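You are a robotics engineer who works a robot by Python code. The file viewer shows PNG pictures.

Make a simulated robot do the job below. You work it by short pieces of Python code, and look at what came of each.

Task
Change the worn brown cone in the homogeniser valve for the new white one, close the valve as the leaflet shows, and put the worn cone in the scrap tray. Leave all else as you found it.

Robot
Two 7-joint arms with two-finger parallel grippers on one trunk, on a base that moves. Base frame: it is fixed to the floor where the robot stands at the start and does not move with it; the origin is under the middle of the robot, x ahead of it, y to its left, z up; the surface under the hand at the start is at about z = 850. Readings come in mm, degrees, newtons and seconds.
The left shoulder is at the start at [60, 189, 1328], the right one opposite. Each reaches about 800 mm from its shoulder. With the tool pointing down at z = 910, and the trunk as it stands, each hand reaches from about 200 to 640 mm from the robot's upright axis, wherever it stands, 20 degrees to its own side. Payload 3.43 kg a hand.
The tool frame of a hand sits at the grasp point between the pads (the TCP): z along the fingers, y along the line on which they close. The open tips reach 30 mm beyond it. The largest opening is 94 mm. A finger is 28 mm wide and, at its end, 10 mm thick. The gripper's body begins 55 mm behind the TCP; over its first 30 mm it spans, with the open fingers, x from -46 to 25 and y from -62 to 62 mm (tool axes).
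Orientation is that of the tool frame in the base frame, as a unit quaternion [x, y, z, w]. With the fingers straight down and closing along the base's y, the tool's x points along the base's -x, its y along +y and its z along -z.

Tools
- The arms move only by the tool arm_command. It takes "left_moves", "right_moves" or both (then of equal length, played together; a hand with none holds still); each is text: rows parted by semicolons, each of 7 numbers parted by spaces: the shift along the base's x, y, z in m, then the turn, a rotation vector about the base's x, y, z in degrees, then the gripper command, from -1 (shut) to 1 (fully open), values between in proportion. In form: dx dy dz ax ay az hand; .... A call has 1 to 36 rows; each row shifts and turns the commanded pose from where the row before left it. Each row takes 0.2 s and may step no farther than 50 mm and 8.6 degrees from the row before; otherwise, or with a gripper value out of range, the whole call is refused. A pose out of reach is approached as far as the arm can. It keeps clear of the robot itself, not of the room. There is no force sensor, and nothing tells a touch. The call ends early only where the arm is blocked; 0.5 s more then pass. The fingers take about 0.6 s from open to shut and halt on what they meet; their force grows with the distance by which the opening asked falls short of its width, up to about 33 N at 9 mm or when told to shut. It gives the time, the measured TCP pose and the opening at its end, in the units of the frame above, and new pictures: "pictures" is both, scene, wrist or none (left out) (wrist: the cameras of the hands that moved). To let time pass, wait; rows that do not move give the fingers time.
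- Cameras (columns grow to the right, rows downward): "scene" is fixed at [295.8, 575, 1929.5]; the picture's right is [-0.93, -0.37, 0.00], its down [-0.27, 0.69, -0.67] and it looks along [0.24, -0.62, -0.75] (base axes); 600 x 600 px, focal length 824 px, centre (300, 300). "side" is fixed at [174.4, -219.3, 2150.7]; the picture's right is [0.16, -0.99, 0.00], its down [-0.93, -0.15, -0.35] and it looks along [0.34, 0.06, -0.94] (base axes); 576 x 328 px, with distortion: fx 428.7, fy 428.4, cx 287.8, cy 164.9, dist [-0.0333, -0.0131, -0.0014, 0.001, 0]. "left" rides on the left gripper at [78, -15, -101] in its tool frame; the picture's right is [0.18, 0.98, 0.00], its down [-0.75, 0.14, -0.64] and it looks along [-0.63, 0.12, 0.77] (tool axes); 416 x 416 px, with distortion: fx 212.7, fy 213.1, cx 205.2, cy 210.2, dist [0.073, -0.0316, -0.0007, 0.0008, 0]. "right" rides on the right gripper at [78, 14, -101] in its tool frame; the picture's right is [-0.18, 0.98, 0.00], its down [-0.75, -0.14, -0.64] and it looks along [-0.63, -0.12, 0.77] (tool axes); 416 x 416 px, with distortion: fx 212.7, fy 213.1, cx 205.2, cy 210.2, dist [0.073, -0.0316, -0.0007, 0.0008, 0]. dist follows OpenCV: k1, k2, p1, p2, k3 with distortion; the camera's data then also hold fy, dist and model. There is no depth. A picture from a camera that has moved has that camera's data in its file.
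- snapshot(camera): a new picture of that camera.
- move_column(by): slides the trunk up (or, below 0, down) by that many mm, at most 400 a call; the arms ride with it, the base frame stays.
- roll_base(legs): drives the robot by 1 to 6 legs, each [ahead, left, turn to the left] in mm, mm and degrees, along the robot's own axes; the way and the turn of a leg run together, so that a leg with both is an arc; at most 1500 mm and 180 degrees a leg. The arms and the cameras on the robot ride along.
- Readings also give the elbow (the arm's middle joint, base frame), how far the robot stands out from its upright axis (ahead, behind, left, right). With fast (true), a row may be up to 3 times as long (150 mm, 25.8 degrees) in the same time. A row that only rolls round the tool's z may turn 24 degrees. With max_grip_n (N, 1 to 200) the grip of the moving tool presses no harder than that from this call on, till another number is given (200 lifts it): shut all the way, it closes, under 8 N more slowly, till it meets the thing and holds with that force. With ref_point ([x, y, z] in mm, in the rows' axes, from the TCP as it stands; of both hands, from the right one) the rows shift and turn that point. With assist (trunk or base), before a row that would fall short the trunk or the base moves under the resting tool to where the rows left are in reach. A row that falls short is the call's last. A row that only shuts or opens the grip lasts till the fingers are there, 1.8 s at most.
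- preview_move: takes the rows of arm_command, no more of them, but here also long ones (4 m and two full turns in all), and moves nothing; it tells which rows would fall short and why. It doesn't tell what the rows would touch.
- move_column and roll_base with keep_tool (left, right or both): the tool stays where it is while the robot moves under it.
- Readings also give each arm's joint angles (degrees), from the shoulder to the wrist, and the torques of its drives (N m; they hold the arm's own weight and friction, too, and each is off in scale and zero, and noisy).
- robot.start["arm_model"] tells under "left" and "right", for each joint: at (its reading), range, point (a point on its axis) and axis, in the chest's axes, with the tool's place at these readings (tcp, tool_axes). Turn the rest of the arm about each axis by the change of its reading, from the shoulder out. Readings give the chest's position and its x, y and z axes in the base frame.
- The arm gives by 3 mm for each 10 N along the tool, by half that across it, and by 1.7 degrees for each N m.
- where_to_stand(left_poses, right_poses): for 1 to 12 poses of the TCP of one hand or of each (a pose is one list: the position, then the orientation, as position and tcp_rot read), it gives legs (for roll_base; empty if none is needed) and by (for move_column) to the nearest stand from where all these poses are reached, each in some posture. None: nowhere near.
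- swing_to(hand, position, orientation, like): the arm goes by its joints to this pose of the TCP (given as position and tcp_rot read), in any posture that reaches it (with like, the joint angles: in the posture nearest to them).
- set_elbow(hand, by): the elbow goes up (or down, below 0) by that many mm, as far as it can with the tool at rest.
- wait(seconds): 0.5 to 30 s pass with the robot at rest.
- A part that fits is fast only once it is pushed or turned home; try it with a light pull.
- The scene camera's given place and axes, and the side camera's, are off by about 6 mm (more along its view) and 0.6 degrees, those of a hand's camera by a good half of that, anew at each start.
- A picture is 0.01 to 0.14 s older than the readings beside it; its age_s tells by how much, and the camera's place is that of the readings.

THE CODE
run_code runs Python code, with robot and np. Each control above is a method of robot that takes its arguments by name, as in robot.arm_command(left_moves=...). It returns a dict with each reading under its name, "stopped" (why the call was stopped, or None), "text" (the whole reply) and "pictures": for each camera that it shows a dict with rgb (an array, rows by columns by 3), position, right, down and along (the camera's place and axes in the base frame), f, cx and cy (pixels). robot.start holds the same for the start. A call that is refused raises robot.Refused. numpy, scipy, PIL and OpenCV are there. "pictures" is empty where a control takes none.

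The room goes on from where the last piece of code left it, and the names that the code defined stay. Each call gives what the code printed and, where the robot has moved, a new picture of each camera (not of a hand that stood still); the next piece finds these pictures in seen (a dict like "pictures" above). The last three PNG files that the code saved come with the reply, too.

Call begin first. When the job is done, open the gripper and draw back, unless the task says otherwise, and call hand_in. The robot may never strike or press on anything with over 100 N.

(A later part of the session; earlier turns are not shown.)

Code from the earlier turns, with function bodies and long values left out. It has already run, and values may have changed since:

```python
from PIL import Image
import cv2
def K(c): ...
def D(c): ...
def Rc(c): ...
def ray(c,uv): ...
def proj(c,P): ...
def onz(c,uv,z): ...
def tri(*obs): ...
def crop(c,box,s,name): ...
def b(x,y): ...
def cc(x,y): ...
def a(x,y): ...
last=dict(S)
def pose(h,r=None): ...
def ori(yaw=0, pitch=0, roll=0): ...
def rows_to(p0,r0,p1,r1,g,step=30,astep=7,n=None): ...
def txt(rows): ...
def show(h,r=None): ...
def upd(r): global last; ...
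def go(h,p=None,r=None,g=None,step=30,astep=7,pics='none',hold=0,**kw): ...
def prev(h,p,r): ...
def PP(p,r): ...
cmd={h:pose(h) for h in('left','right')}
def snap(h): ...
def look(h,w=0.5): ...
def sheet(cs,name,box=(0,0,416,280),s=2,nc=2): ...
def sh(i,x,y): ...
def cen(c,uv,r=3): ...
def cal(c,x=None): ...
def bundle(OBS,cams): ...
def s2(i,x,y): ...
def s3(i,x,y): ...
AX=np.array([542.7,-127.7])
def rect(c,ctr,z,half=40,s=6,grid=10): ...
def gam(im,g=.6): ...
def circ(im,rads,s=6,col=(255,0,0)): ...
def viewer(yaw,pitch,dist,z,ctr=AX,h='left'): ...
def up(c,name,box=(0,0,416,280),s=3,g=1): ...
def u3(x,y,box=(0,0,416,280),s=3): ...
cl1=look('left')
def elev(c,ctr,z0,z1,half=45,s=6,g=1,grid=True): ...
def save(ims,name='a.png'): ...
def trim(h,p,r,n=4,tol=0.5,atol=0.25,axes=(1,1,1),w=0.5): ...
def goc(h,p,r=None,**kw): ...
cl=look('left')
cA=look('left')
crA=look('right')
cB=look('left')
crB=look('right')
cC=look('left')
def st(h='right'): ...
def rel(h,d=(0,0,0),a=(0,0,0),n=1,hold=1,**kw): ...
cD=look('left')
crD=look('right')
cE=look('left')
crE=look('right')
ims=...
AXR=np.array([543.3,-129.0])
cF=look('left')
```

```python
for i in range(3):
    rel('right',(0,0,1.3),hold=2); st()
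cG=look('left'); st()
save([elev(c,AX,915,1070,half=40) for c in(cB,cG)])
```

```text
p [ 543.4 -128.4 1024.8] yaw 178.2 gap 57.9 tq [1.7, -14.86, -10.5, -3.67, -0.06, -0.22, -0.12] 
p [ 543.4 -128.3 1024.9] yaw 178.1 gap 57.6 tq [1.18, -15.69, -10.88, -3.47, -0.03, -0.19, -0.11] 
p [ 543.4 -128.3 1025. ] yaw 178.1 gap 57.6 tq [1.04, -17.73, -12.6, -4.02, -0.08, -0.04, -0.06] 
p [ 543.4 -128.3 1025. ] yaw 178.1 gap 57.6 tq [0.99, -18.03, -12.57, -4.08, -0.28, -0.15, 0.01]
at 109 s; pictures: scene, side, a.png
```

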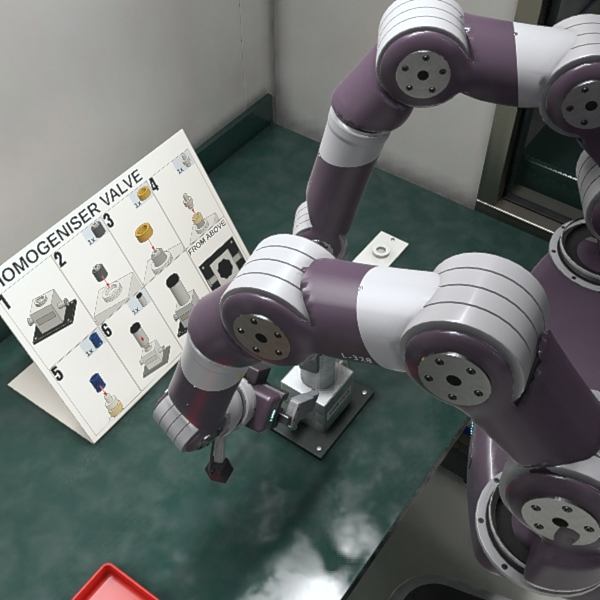

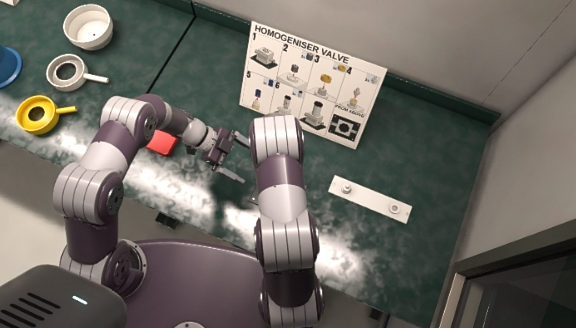

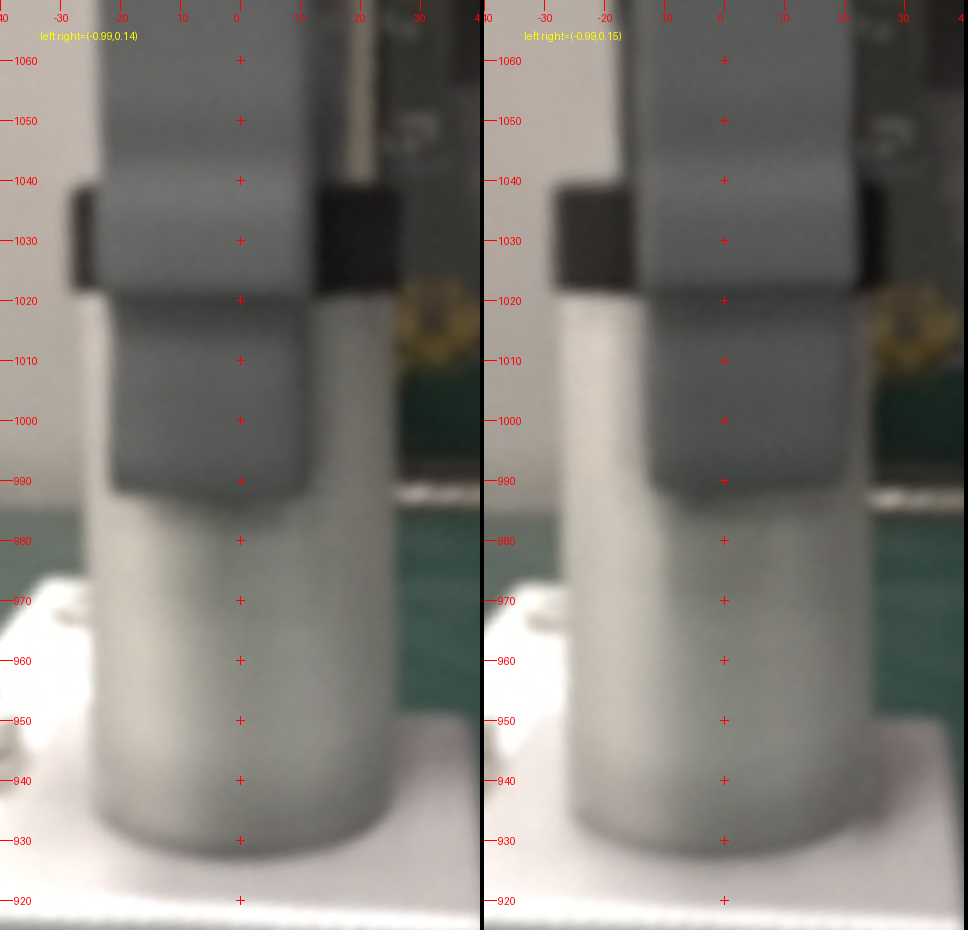

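```python
rel('right',(0,0,-5.9),n=2,hold=2); st()
go('right',g=0.8); upd(robot.wait(seconds=0.5)); st()
cH=look('left')
def shift(A,B,box,m=14):
    x0,y0,x1,y1=box
    a=cv2.cvtColor(A,cv2.COLOR_RGB2GRAY); b_=cv2.cvtColor(B,cv2.COLOR_RGB2GRAY)
    r=cv2.matchTemplate(b_[y0-2*m:y1+2*m,x0-2*m:x1+2*m],a[y0:y1,x0:x1],cv2.TM_CCOEFF_NORMED)
    j,i=np.unravel_index(r.argmax(),r.shape); return np.array([i-2*m,-(j-2*m)]),r.max()
def rise(c0,c1):
    A,B=[elev(c,AX,895,1070,half=50,s=10,grid=False) for c in(c0,c1)]
    def bx(t0,t1,z0,z1): return (int((t0+50)*10),int((1070-z1)*10),int((t1+50)*10),int((1070-z0)*10))
    for n,B_ in dict(block=bx(-30,45,905,923),capfoot=bx(-22,18,923,938),knobL=bx(-33,-23,1015,1045)).items():
        s_,q=shift(A,B,B_); print(n,s_/10,round(q,2),end='; ')
    print()
for c in(cC,cD,cE,cF,cG,cH): rise(cA,c)
```

```text
p [ 543.4 -128.3 1025.1] yaw 178.1 gap 57.6 tq [0.48, -11.98, -8.44, -3.13, 0.14, -0.72, -0.16] 
right t 110.6 p [ 543.7 -128.4 1024.4] err [0.4 0.6 1.4] rerr [-0.1  0.2 -0.2] gap 84.6 stop None
p [ 543.8 -128.6 1024.5] yaw 178.1 gap 84.6 tq [0.17, -12.0, -7.39, -1.62, -0.07, -0.14, -0.03] 
block [-0.4  0.5] 0.91; capfoot [-2.8  2.8] 0.92; knobL [0.  2.8] 0.66; 
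block [-0.1  0.4] 0.9; capfoot [-2.8  2.8] 0.86; knobL [ 1.8 -2.8] 0.05; 
block [-1.2  0.4] 0.9; capfoot [-2.8  2.8] 0.85; knobL [ 0.5 -2.8] 0.08; 
block [-1.7 -0.2] 0.91; capfoot [-2.8  2.8] 0.92; knobL [-0.5  2.8] 0.62; 
block [-1.6 -0.1] 0.92; capfoot [-2.8  2.8] 0.92; knobL [-0.6  2.8] 0.62; 
block [-1.4 -0.4] 0.94; capfoot [2.8 1.4] 0.92; knobL [-0.6  2.8] 0.62;
at 112 s; pictures: scene, right, side
```

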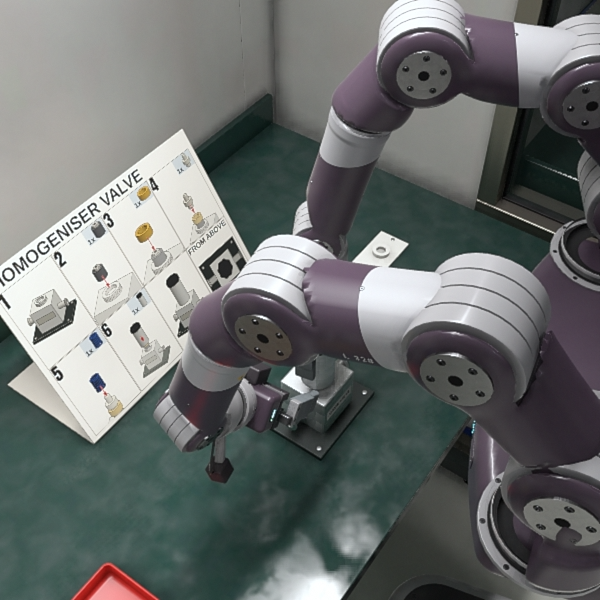

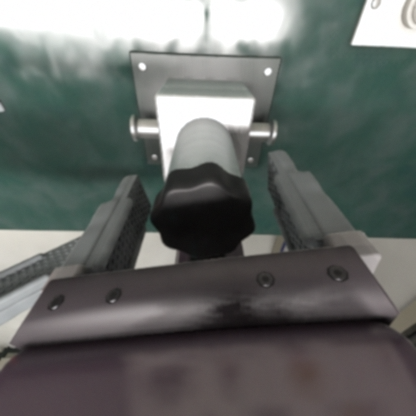

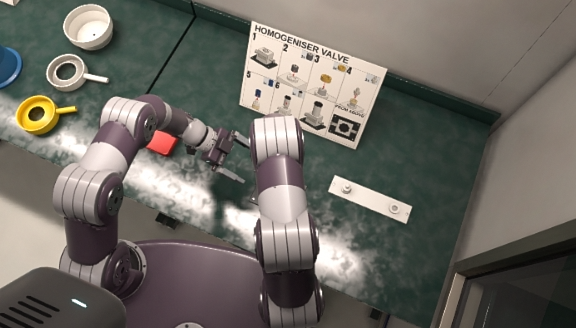

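```python
def prof(c,t0,t1,z0,z1):
    A=elev(c,AX,z0,z1,half=50,s=10,grid=False).astype(float).mean(2)
    return A[:,int((t0+50)*10):int((t1+50)*10)].mean(1), z1-(np.arange(A.shape[0])+.5)/10
def edge(c,t0,t1,z0,z1,sg):
    p,z=prof(c,t0,t1,z0,z1); g=np.gradient(p)*sg; g=np.clip(g-0.4*g.max(),0,None); return (g*z).sum()/g.sum()
def height(c):
    k=edge(c,-15,15,1012,1032,1); bl=edge(c,-25,25,908,924,-1); f=edge(c,-8,8,922,936,1)
    return np.round([k,f,bl,k-bl,f-bl],2).tolist()
rel('right',a=(0,0,-90),n=6)
cI=look('left')
for c in(cl1,cl,cD,cE,cI): print(height(c))
rel('right',a=(0,0,-135),n=9); st()
```

```text
[1019.5, 925.5, 913.87, 105.63, 11.64]
[1019.95, 926.34, 915.36, 104.59, 10.98]
[1020.57, 926.71, 915.25, 105.32, 11.46]
[1020.9, 926.78, 915.19, 105.71, 11.59]
[1020.37, 926.37, 914.57, 105.8, 11.8]
p [ 543.7 -128.7 1021.9] yaw -47.0 gap 84.6 tq [0.01, -11.64, -7.26, -1.75, -0.02, -0.08, -0.08]
at 116 s; pictures: scene, right, side
```

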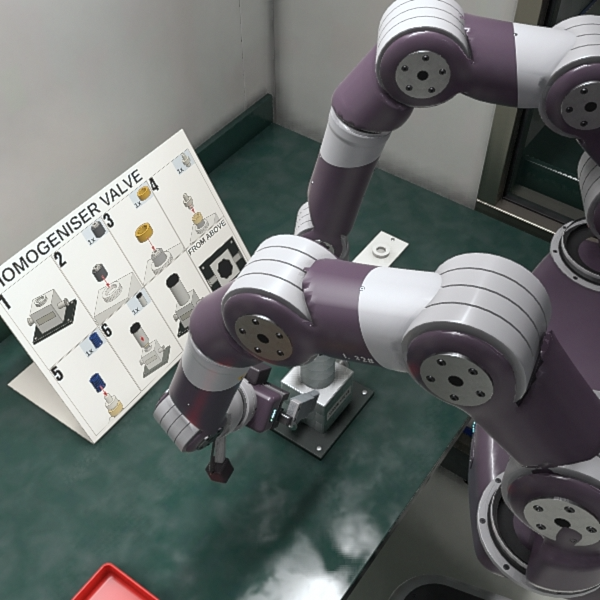

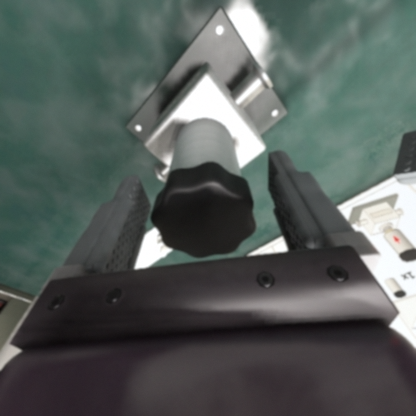

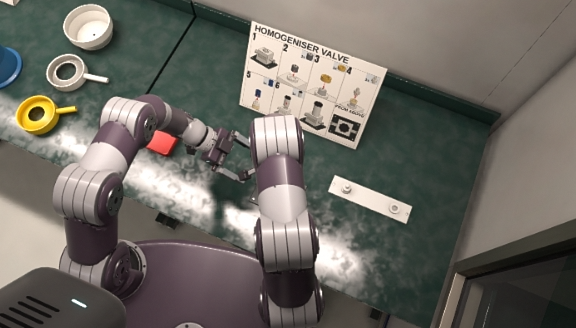

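```python
turned=195
def stroke(pull=2.5,n=15):
    global turned
    go('right',g=-1); upd(robot.wait(seconds=0.5)); st()
    rel('right',(0,0,pull)); st(); z0=pose('right')[0][2]
    for i in range(n):
        rel('right',(0,0,0.06),a=(0,0,15),n=2); turned+=15; print(turned,end=' '); st()
        if last['stopped'] or pose('right')[0][2]-z0>2.6: break
stroke()
cJ=look('left'); st(); print(height(cJ))
save([elev(c,AX,915,1070,half=40) for c in(cB,cJ)])
```

```text
right t 116.9 p [ 543.7 -128.  1023.4] err [0.4 1.  0.4] rerr [ 0.   0.  -0.2] gap 57.4 stop None
p [ 543.7 -128.  1023.4] yaw -46.9 gap 57.4 tq [0.76, -11.9, -7.75, -2.02, -0.18, -0.13, -0.03] 
p [ 543.7 -128.  1023.4] yaw -46.9 gap 57.4 tq [1.23, -13.59, -8.79, -2.49, -0.04, 0.05, -0.08] 
210 p [ 543.6 -128.1 1023.5] yaw -31.8 gap 57.4 tq [0.54, -16.23, -10.67, -3.66, -0.07, -0.91, -0.08] 
225 p [ 543.6 -128.2 1023.6] yaw -16.8 gap 57.4 tq [0.65, -16.28, -11.05, -4.25, -0.17, -0.96, -0.08] 
240 p [ 543.6 -128.2 1023.6] yaw -2.1 gap 57.4 tq [0.08, -15.21, -10.4, -3.84, -0.06, -0.91, -0.08] 
255 p [ 543.6 -128.3 1023.7] yaw 13.3 gap 57.4 tq [-0.34, -15.54, -10.3, -3.41, -0.04, -0.49, -0.05] 
270 p [ 543.6 -128.3 1023.7] yaw 28.2 gap 57.4 tq [-0.56, -14.31, -10.42, -4.05, 0.18, -0.47, -0.05] 
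285 p [ 543.7 -128.4 1023.9] yaw 42.9 gap 57.4 tq [-0.51, -15.08, -10.08, -2.64, 0.25, -0.26, -0.07] 
300 p [ 543.1 -127.3 1023.6] yaw 57.9 gap 57.4 tq [-0.33, -15.04, -10.32, -3.68, 0.06, -0.72, -0.08] 
315 p [ 543.2 -127.3 1023.6] yaw 73.2 gap 57.4 tq [-0.03, -14.49, -9.43, -3.09, -0.03, -0.33, -0.07] 
330 p [ 543.2 -127.3 1023.7] yaw 88.1 gap 57.3 tq [0.01, -14.55, -9.3, -2.44, 0.08, -0.24, -0.03] 
345 p [ 543.3 -127.3 1023.8] yaw 103.1 gap 57.3 tq [0.13, -14.18, -9.55, -3.17, -0.16, 0.05, -0.1] 
360 p [ 543.3 -127.3 1023.8] yaw 118.0 gap 57.3 tq [0.68, -14.31, -9.76, -3.59, -0.05, -0.37, -0.11] 
375 p [ 543.4 -127.3 1023.9] yaw 133.2 gap 57.3 tq [0.82, -14.42, -9.37, -3.09, -0.15, -0.36, -0.08] 
390 p [ 543.4 -127.2 1024. ] yaw 148.1 gap 57.3 tq [0.67, -14.72, -9.31, -2.76, -0.13, -0.47, -0.01] 
405 p [ 543.4 -127.2 1024. ] yaw 163.3 gap 57.3 tq [0.61, -14.26, -9.33, -3.05, -0.04, -0.31, -0.03] 
420 p [ 543.4 -127.1 1024.1] yaw 178.2 gap 57.3 tq [0.76, -15.04, -10.27, -2.97, 0.02, -0.28, -0.07] 
p [ 543.4 -127.1 1024.1] yaw 178.1 gap 57.3 tq [0.8, -15.21, -10.23, -2.97, -0.29, -0.23, 0.0] 
[1015.95, 926.36, 914.56, 101.39, 11.8]
at 129 s; pictures: scene, right, side, a.png
```

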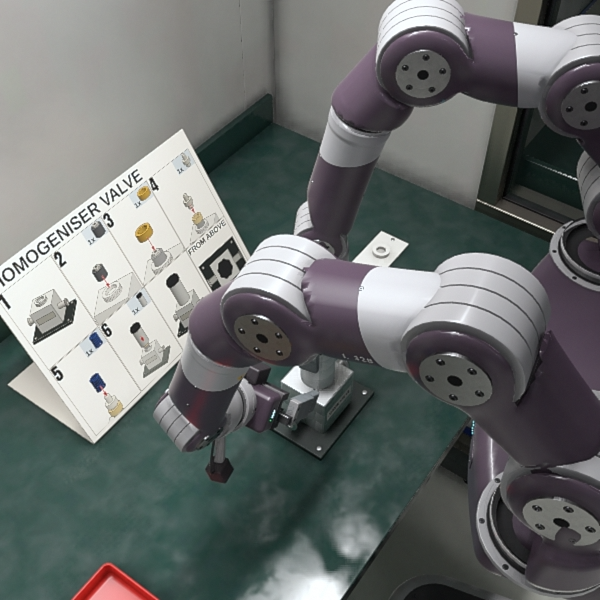

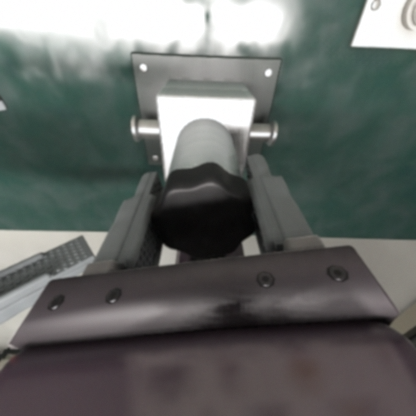

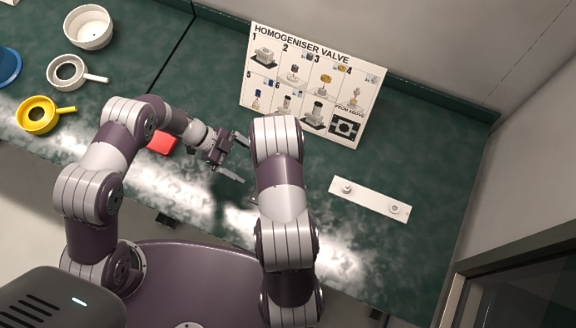

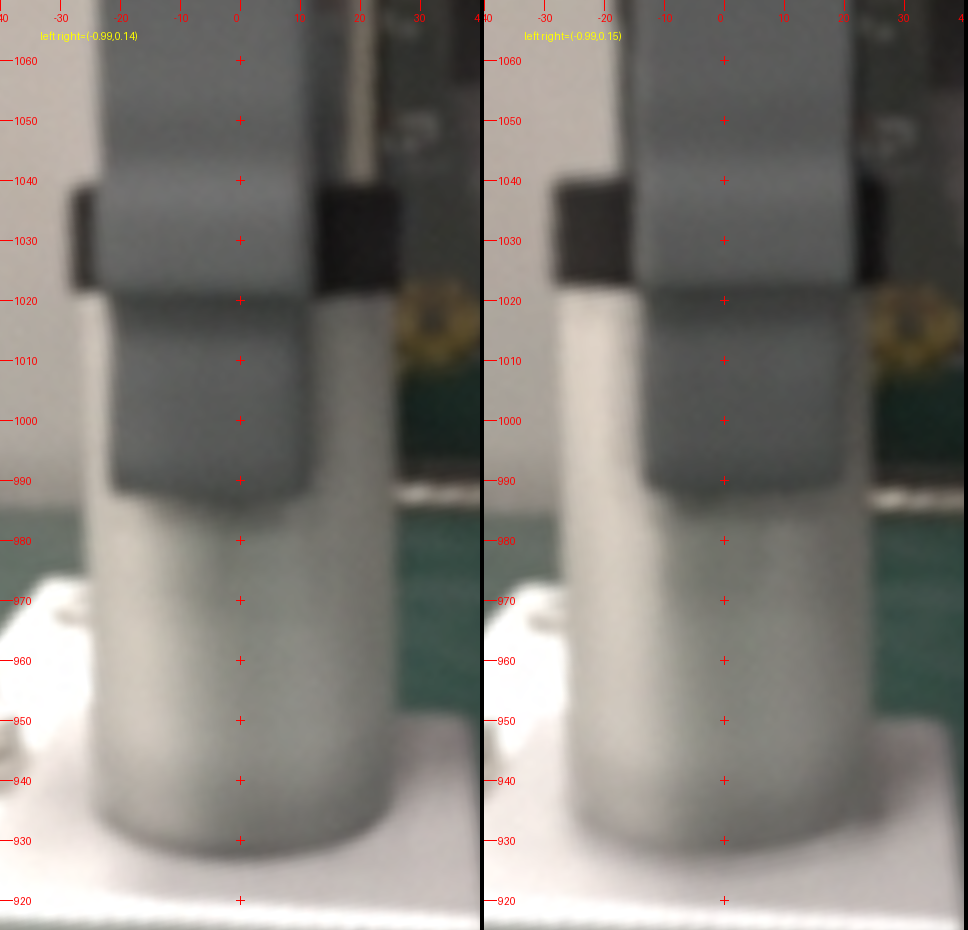

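```python
def back(pull=2.5):
    rel('right',(0,0,-pull)); go('right',g=0.8); upd(robot.wait(seconds=0.5))
    rel('right',a=(0,0,-225),n=12,hold=2); st()
back(); stroke()
cK=look('left'); st(); print(height(cK))
save([elev(c,AX,915,1070,half=40) for c in(cB,cK)])
```

```text
right t 130.7 p [ 544.5 -127.2 1022.7] err [ 1.2  1.8 -1.2] rerr [-0.1  0.  -0.2] gap 84.4 stop None
p [ 545.  -127.9 1022.3] yaw -47.0 gap 84.4 tq [0.35, -11.07, -7.78, -1.83, -0.02, -0.08, -0.08] 
right t 135.3 p [ 543.  -128.4 1021.9] err [-0.3  0.6 -2. ] rerr [-0.3 -0.1 -0.3] gap 58.0 stop None
p [ 543.  -128.4 1021.9] yaw -47.0 gap 58.0 tq [0.65, -10.84, -6.9, -1.8, 0.07, -0.23, -0.06] 
p [ 543.  -128.4 1021.9] yaw -47.0 gap 58.0 tq [0.61, -13.74, -9.01, -2.9, -0.19, -0.15, -0.01] 
435 p [ 543.  -128.5 1022. ] yaw -32.0 gap 58.0 tq [0.7, -14.98, -10.07, -2.95, -0.04, 0.1, -0.08] 
450 p [ 543.  -128.5 1022.1] yaw -16.8 gap 58.0 tq [1.16, -15.35, -9.74, -2.77, -0.33, -0.19, 0.08] 
465 p [ 543.  -128.5 1022.1] yaw -2.1 gap 58.0 tq [0.77, -15.61, -10.24, -3.12, -0.33, -0.37, -0.01] 
480 p [ 543.  -128.5 1022.3] yaw 13.3 gap 58.2 tq [1.06, -15.39, -11.0, -4.19, -0.27, -0.47, 0.08] 
495 p [ 543.  -128.5 1022.3] yaw 28.1 gap 58.2 tq [0.97, -15.05, -10.48, -4.19, -0.25, -0.74, 0.05] 
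510 p [ 543.  -128.6 1022.4] yaw 43.2 gap 58.2 tq [0.76, -15.37, -10.42, -3.71, -0.17, -0.48, -0.03] 
525 p [ 543.4 -128.1 1024.2] yaw 57.9 gap 58.2 tq [1.02, -15.91, -10.74, -4.22, -0.05, -1.02, -0.11] 
540 p [ 543.4 -128.1 1024.2] yaw 73.1 gap 58.2 tq [0.01, -14.61, -9.63, -3.45, -0.04, -0.39, -0.07] 
555 p [ 543.4 -128.1 1024.3] yaw 88.4 gap 58.2 tq [-0.02, -15.53, -10.62, -4.19, 0.12, -0.65, -0.06] 
570 p [ 543.4 -128.1 1024.4] yaw 103.2 gap 58.2 tq [0.11, -15.09, -10.34, -4.12, -0.19, -0.86, -0.04] 
585 p [ 543.4 -128.1 1024.4] yaw 118.2 gap 58.2 tq [-0.12, -14.26, -9.86, -3.28, 0.05, -0.5, -0.09] 
600 p [ 543.5 -128.1 1024.5] yaw 133.0 gap 58.2 tq [-0.46, -13.6, -8.95, -2.5, -0.11, -0.16, 0.03] 
p [ 543.5 -128.1 1024.5] yaw 133.0 gap 58.2 tq [-0.55, -12.95, -8.53, -2.54, -0.08, -0.25, -0.02] 
[1021.95, 926.41, 914.37, 107.58, 12.04]
at 145 s; pictures: scene, right, side, a.png
```

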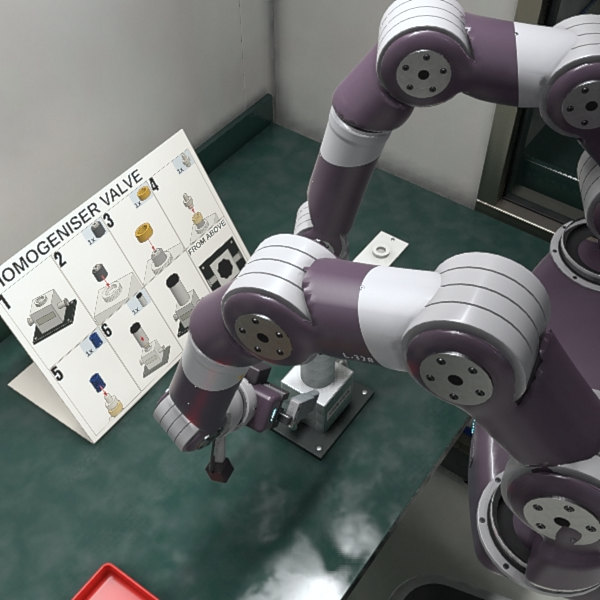

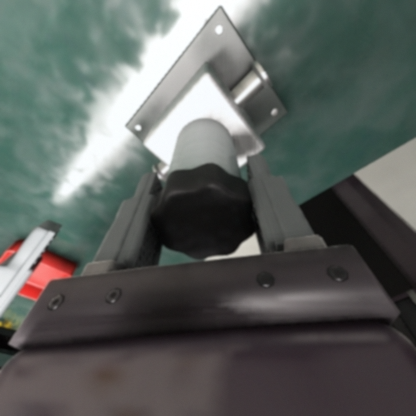

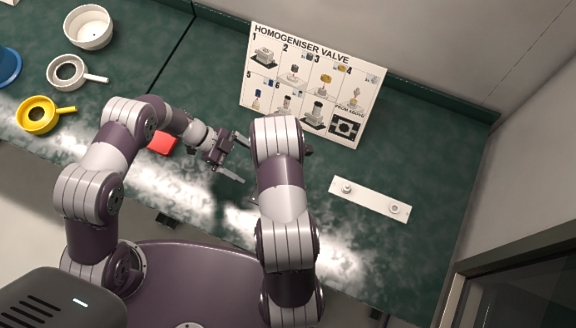

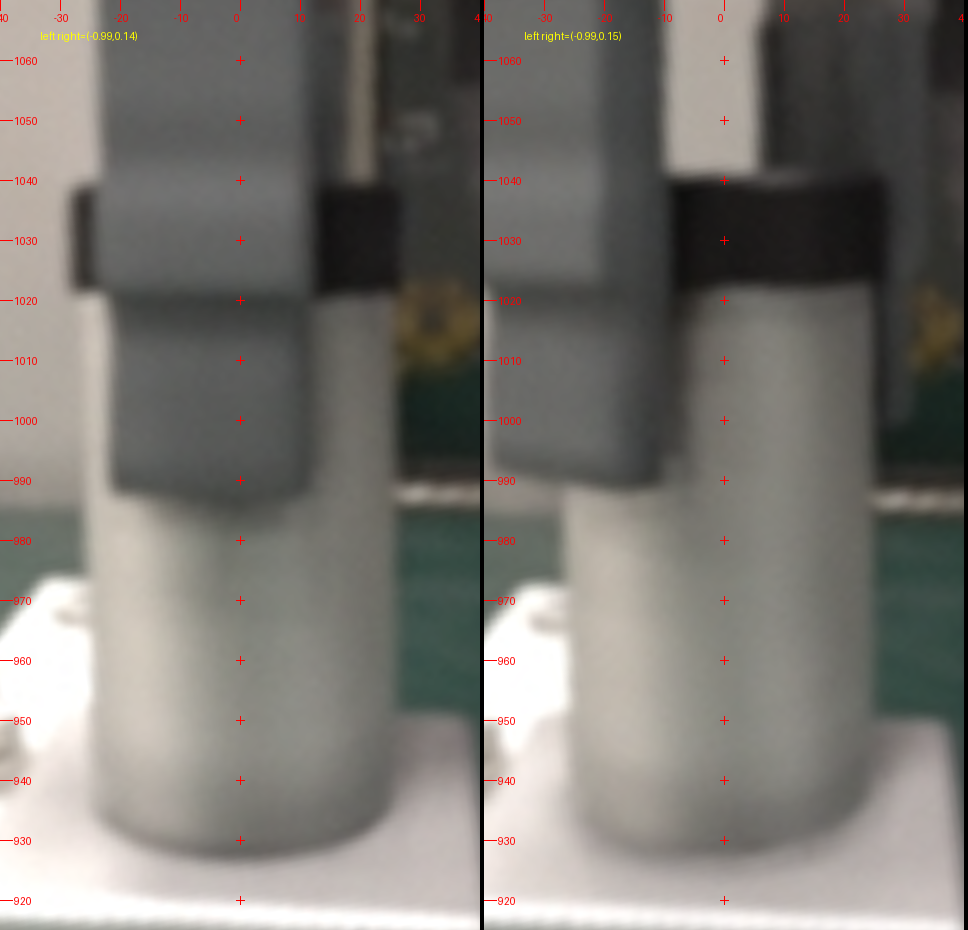

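```python
z0=pose('right')[0][2]
rel('right',(0,0,2),hold=2); st()
if pose('right')[0][2]-z0<1.0:
    rel('right',(0,0,-2))
    for i in range(3):
        rel('right',(0,0,0.06),a=(0,0,15),n=2); turned+=15; print(turned,end=' '); st()
```

```text
p [ 543.5 -128.1 1024.5] yaw 132.8 gap 58.2 tq [0.64, -14.75, -9.9, -3.47, -0.22, -0.06, -0.02] 
615 p [ 543.5 -128.1 1024.6] yaw 148.1 gap 58.2 tq [-0.24, -14.41, -9.01, -2.67, -0.01, -0.17, -0.01] 
630 p [ 543.5 -128.1 1024.6] yaw 163.1 gap 58.2 tq [0.46, -14.55, -9.76, -2.72, -0.14, -0.3, -0.1] 
645 p [ 543.5 -128.1 1024.7] yaw 178.2 gap 58.2 tq [0.71, -12.95, -9.13, -3.01, 0.1, -0.33, -0.09]
at 149 s; pictures: scene, right, side
```

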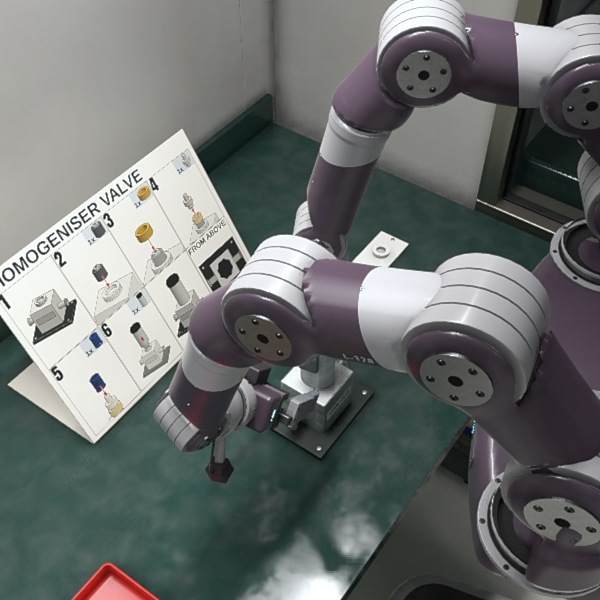

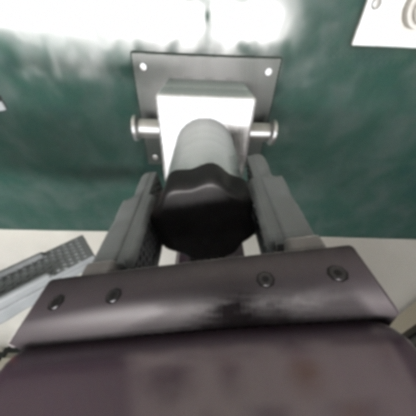

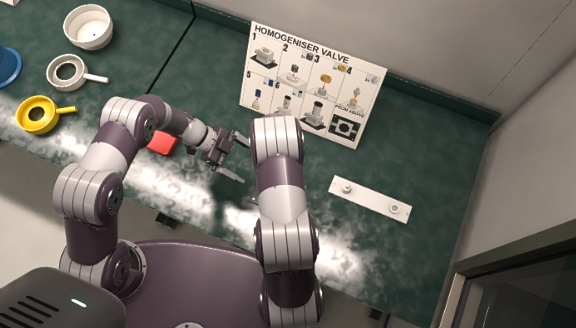

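```python
def stroke(pull=3.5,n=15):
    global turned
    go('right',g=-1); upd(robot.wait(seconds=0.5)); st()
    rel('right',(0,0,pull)); st(); z0=pose('right')[0][2]
    for i in range(n):
        rel('right',(0,0,0.06),a=(0,0,15),n=2); turned+=15; print(turned,end=' '); st()
        if last['stopped'] or pose('right')[0][2]-z0>4: break
back(); stroke()
cK=look('left'); st(); print(height(cK))
save([elev(c,AX,915,1070,half=40) for c in(cB,cK)])
```

```text
right t 149.9 p [ 544.5 -128.8 1021.9] err [ 1.2  0.2 -2.9] rerr [-0.1  0.3 -0. ] gap 85.0 stop None
p [ 544.4 -128.6 1023.4] yaw -46.9 gap 85.0 tq [0.4, -12.1, -7.36, -1.91, 0.03, -0.18, -0.04] 
right t 154.3 p [ 544.3 -128.8 1023.5] err [ 1.   0.2 -1.3] rerr [ 0.1 -0.4 -0.1] gap 58.0 stop None
p [ 544.3 -128.8 1023.5] yaw -46.8 gap 58.0 tq [0.46, -11.98, -7.22, -2.02, -0.1, -0.17, -0.05] 
p [ 544.3 -128.8 1023.5] yaw -46.8 gap 58.0 tq [0.78, -15.03, -9.41, -2.78, -0.09, -0.25, 0.03] 
660 p [ 544.4 -128.7 1023.6] yaw -31.7 gap 58.0 tq [0.79, -15.42, -9.69, -2.39, -0.18, 0.06, 0.07] 
675 p [ 544.5 -128.5 1023.7] yaw -16.9 gap 58.0 tq [0.04, -13.87, -8.8, -1.5, -0.05, 0.67, -0.01] 
690 p [ 544.5 -128.3 1023.7] yaw -1.9 gap 58.0 tq [-0.12, -13.8, -7.9, -1.27, 0.05, 0.41, -0.1] 
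705 p [ 544.5 -128.2 1023.8] yaw 13.2 gap 58.0 tq [-0.51, -11.75, -7.7, -1.26, 0.03, 0.63, -0.01] 
720 p [ 544.6 -128.7 1024.9] yaw 28.0 gap 58.0 tq [-0.6, -13.89, -7.86, -1.32, -0.09, 0.43, -0.03] 
735 p [ 544.5 -128.6 1024.9] yaw 43.1 gap 58.0 tq [-0.57, -13.76, -8.06, -1.49, -0.05, 0.54, 0.01] 
750 p [ 544.4 -128.5 1025. ] yaw 58.2 gap 58.0 tq [0.12, -12.78, -8.47, -1.67, -0.13, 0.44, -0.08] 
765 p [ 544.3 -128.4 1025.1] yaw 72.9 gap 58.0 tq [0.29, -13.22, -8.43, -1.57, -0.16, 0.41, -0.02] 
780 p [ 544.2 -128.4 1025.1] yaw 88.2 gap 58.0 tq [0.58, -14.13, -9.47, -2.26, -0.07, -0.03, -0.06] 
795 p [ 543.3 -127.8 1024.7] yaw 102.9 gap 58.0 tq [0.68, -14.34, -9.1, -2.09, -0.04, -0.22, -0.13] 
810 p [ 543.2 -127.9 1024.8] yaw 118.0 gap 58.0 tq [0.78, -13.85, -9.78, -2.9, -0.13, -0.31, -0.12] 
825 p [ 543.  -128.  1024.8] yaw 133.1 gap 58.0 tq [1.49, -13.52, -9.26, -3.51, -0.28, -0.68, -0.08] 
840 p [ 542.9 -128.1 1024.9] yaw 148.2 gap 58.0 tq [1.48, -13.31, -9.12, -2.78, -0.3, -0.47, -0.06] 
855 p [ 542.8 -128.2 1025. ] yaw 163.1 gap 58.0 tq [1.37, -13.93, -9.53, -3.72, -0.33, -0.71, -0.12] 
870 p [ 542.8 -128.3 1025. ] yaw 177.9 gap 58.0 tq [0.61, -13.12, -9.06, -2.86, -0.1, -0.45, -0.07] 
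p [ 542.8 -128.3 1025. ] yaw 177.9 gap 58.0 tq [0.5, -13.56, -8.59, -2.72, -0.12, -0.45, 0.01] 
[1017.22, 928.0, 915.04, 102.18, 12.96]
at 167 s; pictures: scene, side, a.png
```

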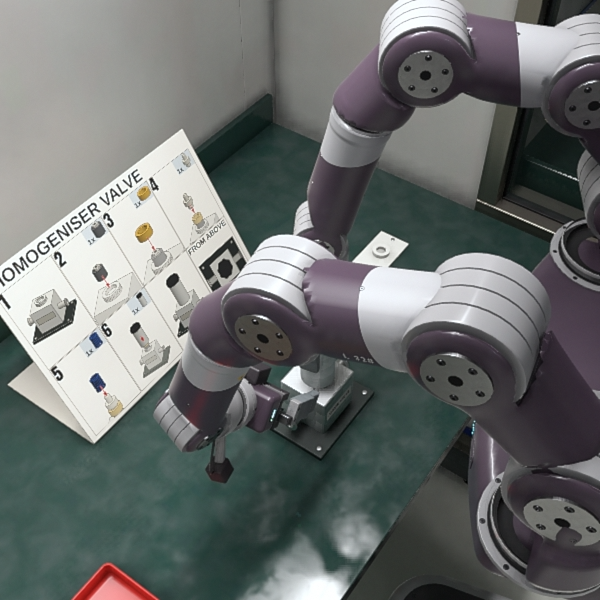

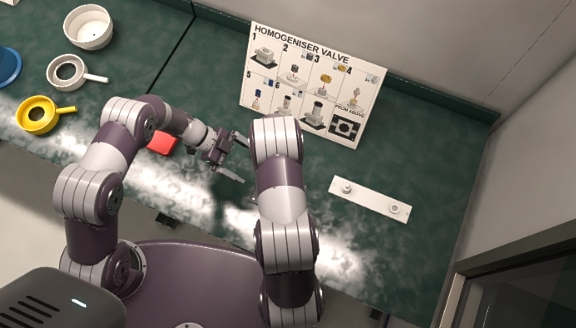

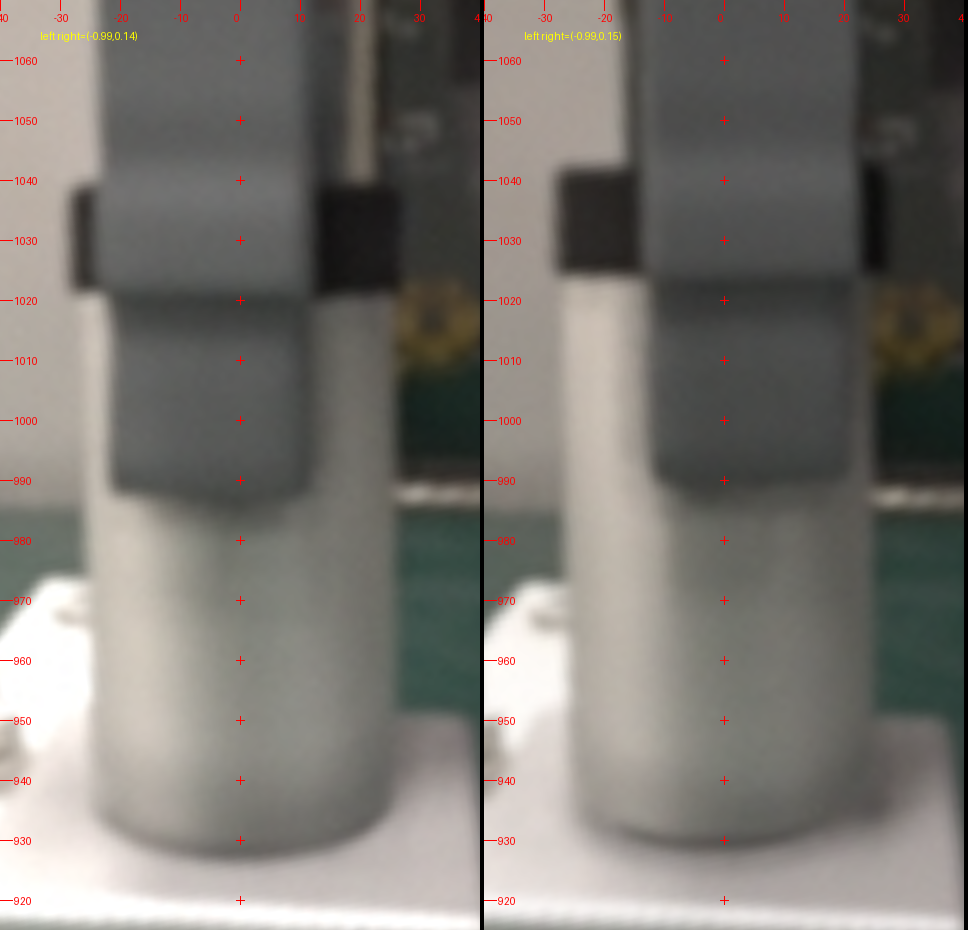

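```python
def ptest(d=2.5):
    z0=pose('right')[0][2]; rel('right',(0,0,d),hold=3); print('test',end=' '); st()
    if pose('right')[0][2]-z0>1.2: return True
    rel('right',(0,0,-d)); return False
free=ptest()
if not free:
    back(3.5); stroke(3.5); free=ptest()
print(free)
cK=look('left'); st(); print(height(cK))
save([elev(c,AX,915,1070,half=40) for c in(cB,cK)])
```

```text
test p [ 542.8 -128.3 1025.1] yaw 177.9 gap 58.0 tq [0.67, -15.39, -10.63, -4.11, -0.07, -0.56, 0.0] 
right t 169.3 p [ 544.7 -130.1 1022.6] err [ 1.4 -1.1 -3.1] rerr [-0.2  0.  -0.5] gap 84.7 stop None
p [ 544.8 -127.3 1024.1] yaw -47.2 gap 84.7 tq [0.13, -11.82, -7.35, -1.34, -0.02, -0.15, -0.1] 
right t 173.8 p [ 544.3 -127.8 1024.2] err [ 1.   1.2 -1.5] rerr [-0.1  0.  -0.2] gap 58.0 stop None
p [ 544.3 -127.8 1024.2] yaw -46.9 gap 58.0 tq [-0.52, -12.77, -8.31, -2.92, 0.09, -0.79, -0.01] 
p [ 544.3 -127.8 1024.3] yaw -46.9 gap 58.0 tq [0.86, -15.55, -10.43, -3.8, 0.02, -0.81, -0.11] 
885 p [ 544.3 -127.7 1024.3] yaw -31.8 gap 57.9 tq [0.0, -15.02, -10.39, -3.25, -0.12, -0.3, 0.05] 
900 p [ 544.3 -127.7 1024.4] yaw -16.8 gap 57.9 tq [-0.03, -14.28, -9.6, -3.0, 0.0, -0.16, -0.04] 
915 p [ 544.3 -127.7 1024.5] yaw -1.9 gap 57.9 tq [-0.3, -14.75, -9.24, -1.99, -0.08, 0.13, -0.04] 
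930 p [ 544.3 -127.7 1024.6] yaw 13.1 gap 57.9 tq [0.17, -14.31, -8.82, -1.65, -0.01, 0.26, -0.05] 
945 p [ 544.3 -127.6 1024.6] yaw 28.0 gap 57.9 tq [-0.42, -15.16, -9.52, -2.51, -0.05, -0.19, -0.05] 
960 p [ 544.1 -128.6 1023.5] yaw 43.1 gap 57.9 tq [1.1, -15.14, -10.28, -3.39, -0.24, -0.14, 0.04] 
975 p [ 544.1 -128.6 1023.5] yaw 58.1 gap 57.9 tq [0.07, -15.62, -9.87, -3.02, -0.08, -0.44, 0.04] 
990 p [ 544.1 -128.6 1023.6] yaw 73.0 gap 57.9 tq [-0.32, -15.95, -10.97, -3.98, 0.0, -0.64, -0.07] 
1005 p [ 544.  -128.6 1023.7] yaw 88.1 gap 57.9 tq [-0.17, -15.32, -10.49, -3.39, -0.1, -0.08, -0.1] 
1020 p [ 544.  -128.6 1023.7] yaw 103.2 gap 57.9 tq [-0.58, -15.13, -9.85, -3.16, -0.11, -0.28, -0.04] 
1035 p [ 544.  -128.6 1023.8] yaw 118.2 gap 57.9 tq [-0.35, -15.14, -10.02, -3.08, 0.05, -0.31, -0.03] 
1050 p [ 543.9 -128.7 1023.9] yaw 133.0 gap 57.9 tq [-0.06, -15.34, -10.21, -3.42, -0.02, -0.3, 0.01] 
1065 p [ 543.9 -128.7 1023.9] yaw 148.1 gap 57.9 tq [0.89, -14.19, -9.77, -3.09, -0.12, -0.16, -0.07] 
1080 p [ 543.9 -128.7 1024. ] yaw 163.3 gap 57.9 tq [1.23, -14.96, -10.74, -4.16, -0.35, -0.67, -0.03] 
1095 p [ 543.1 -128.3 1025.2] yaw 178.1 gap 57.9 tq [0.56, -14.98, -10.35, -3.82, -0.1, -0.82, -0.06] 
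test p [ 543.1 -128.3 1025.2] yaw 178.2 gap 57.9 tq [-0.24, -16.46, -11.45, -4.32, -0.07, -0.48, 0.01] 
False
p [ 543.2 -128.3 1025.2] yaw 178.1 gap 57.9 tq [0.68, -14.69, -10.58, -4.1, -0.28, -0.76, 0.01] 
[1016.79, 928.33, 915.03, 101.76, 13.3]
at 188 s; pictures: scene, side, a.png
```

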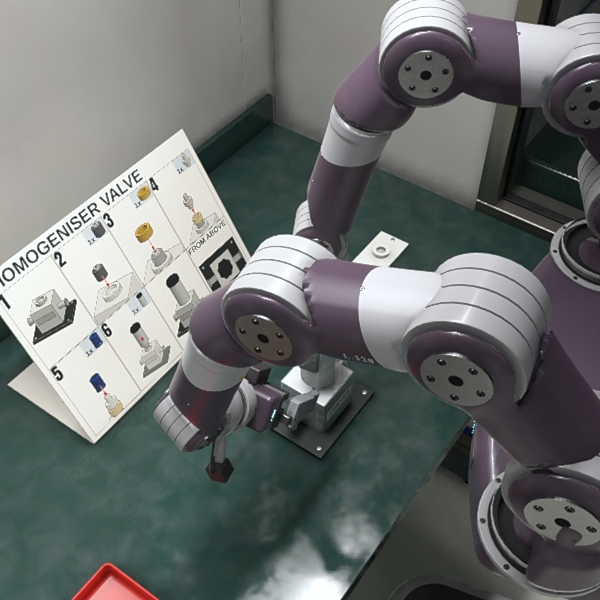

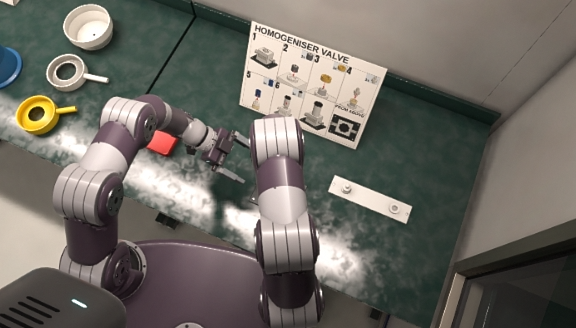

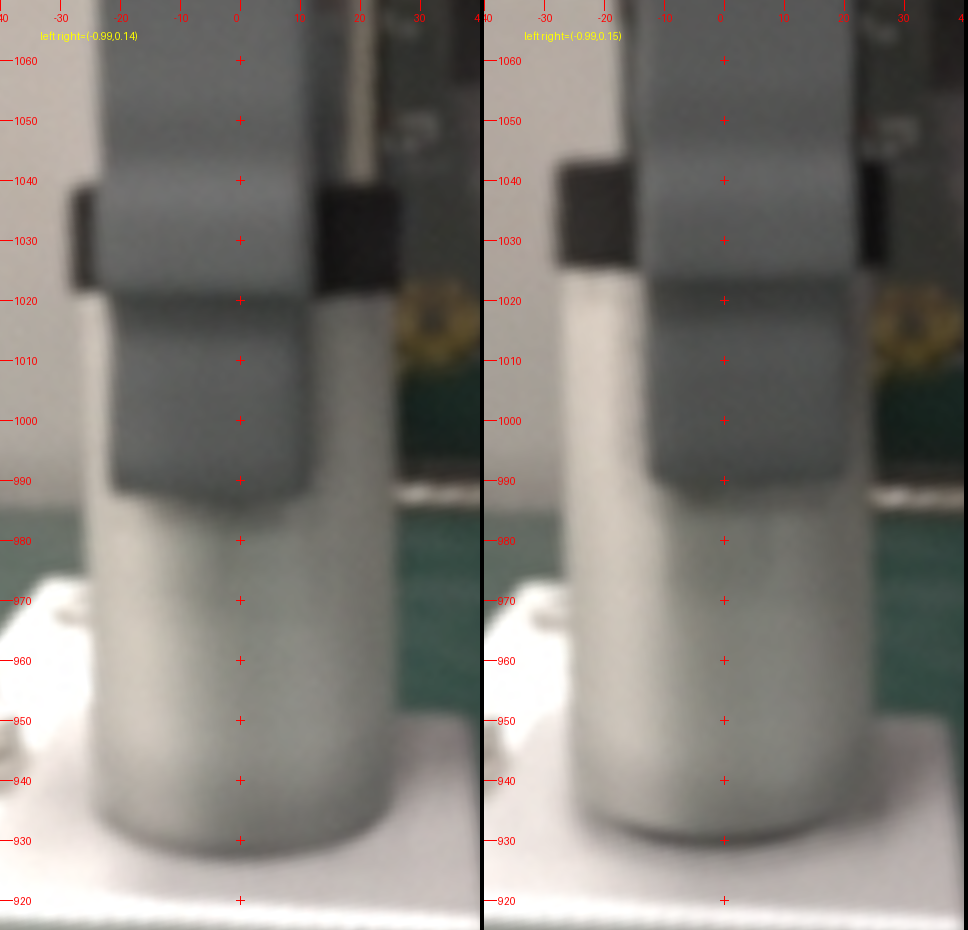

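```python
back(3.0); stroke(3.0); free=ptest()
print(free)
cK=look('left'); st(); print(height(cK))
save([elev(c,AX,915,1070,half=40) for c in(cB,cK)])
```

```text
right t 189.4 p [ 544.4 -127.1 1024.8] err [ 1.1  1.9 -2.3] rerr [ 0.   0.2 -0.1] gap 85.2 stop None
p [ 543.7 -129.4 1024.8] yaw -47.1 gap 85.2 tq [0.08, -11.85, -7.1, -1.83, -0.04, -0.13, -0.05] 
right t 193.7 p [ 543.9 -129.4 1025. ] err [ 0.6 -0.4 -2.1] rerr [ 0.  -0.3 -0.3] gap 57.5 stop None
p [ 543.9 -129.4 1025. ] yaw -47.0 gap 57.5 tq [-0.57, -10.72, -6.94, -1.98, 0.2, -0.12, -0.1] 
p [ 543.9 -129.4 1025. ] yaw -47.0 gap 57.5 tq [-0.28, -14.91, -9.24, -3.07, -0.09, -0.39, 0.06] 
1110 p [ 543.9 -129.4 1025.1] yaw -31.9 gap 57.5 tq [-0.57, -13.34, -9.26, -2.43, 0.07, -0.04, -0.1] 
1125 p [ 544.  -129.4 1025.1] yaw -16.8 gap 57.5 tq [0.77, -14.91, -10.18, -3.58, -0.19, -0.82, -0.11] 
1140 p [ 544.  -129.3 1025.2] yaw -1.9 gap 57.5 tq [0.75, -14.21, -9.72, -3.03, -0.03, -0.47, -0.09] 
1155 p [ 544.  -129.3 1025.3] yaw 13.2 gap 57.6 tq [0.75, -14.0, -10.06, -3.67, -0.28, -0.63, 0.15] 
1170 p [ 544.7 -127.8 1025.8] yaw 28.1 gap 57.6 tq [0.65, -15.12, -10.34, -4.05, 0.13, -0.69, -0.05] 
1185 p [ 544.7 -127.8 1025.9] yaw 43.3 gap 57.5 tq [0.51, -13.77, -9.14, -2.98, 0.15, -0.58, -0.09] 
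1200 p [ 544.7 -127.7 1026. ] yaw 58.2 gap 57.5 tq [0.71, -13.91, -9.87, -4.18, -0.17, -0.72, -0.03] 
1215 p [ 544.7 -127.7 1026. ] yaw 73.2 gap 57.5 tq [0.73, -14.3, -9.58, -3.81, -0.19, -0.98, -0.02] 
1230 p [ 544.7 -127.7 1026.1] yaw 88.1 gap 57.5 tq [0.02, -14.29, -9.31, -3.84, 0.03, -0.85, -0.09] 
1245 p [ 544.6 -127.7 1026.2] yaw 103.3 gap 57.5 tq [-0.31, -13.65, -9.4, -3.07, -0.07, -0.22, -0.01] 
1260 p [ 544.6 -127.7 1026.2] yaw 117.9 gap 57.5 tq [0.41, -13.33, -9.08, -2.79, -0.21, -0.02, -0.06] 
1275 p [ 544.6 -127.7 1026.3] yaw 133.1 gap 57.5 tq [0.68, -13.16, -8.51, -2.7, -0.12, -0.49, 0.01] 
1290 p [ 543.5 -127.9 1025.9] yaw 148.2 gap 57.5 tq [1.11, -14.26, -9.03, -2.84, -0.09, -0.45, -0.08] 
1305 p [ 543.5 -127.9 1025.9] yaw 163.1 gap 57.5 tq [0.78, -13.24, -9.79, -3.85, -0.16, -0.42, -0.09] 
1320 p [ 543.4 -127.9 1026. ] yaw 178.2 gap 57.5 tq [-0.33, -12.45, -7.97, -2.62, -0.04, -0.19, -0.01] 
test p [ 543.4 -127.9 1026. ] yaw 178.1 gap 57.5 tq [-0.02, -14.21, -9.8, -2.74, -0.09, -0.06, 0.01] 
False
p [ 543.4 -127.9 1026. ] yaw 178.1 gap 57.5 tq [-0.36, -12.98, -8.47, -2.63, 0.19, -0.21, -0.14] 
[1017.2, 927.35, 913.65, 103.56, 13.7]
at 208 s; pictures: scene, side, a.png
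```

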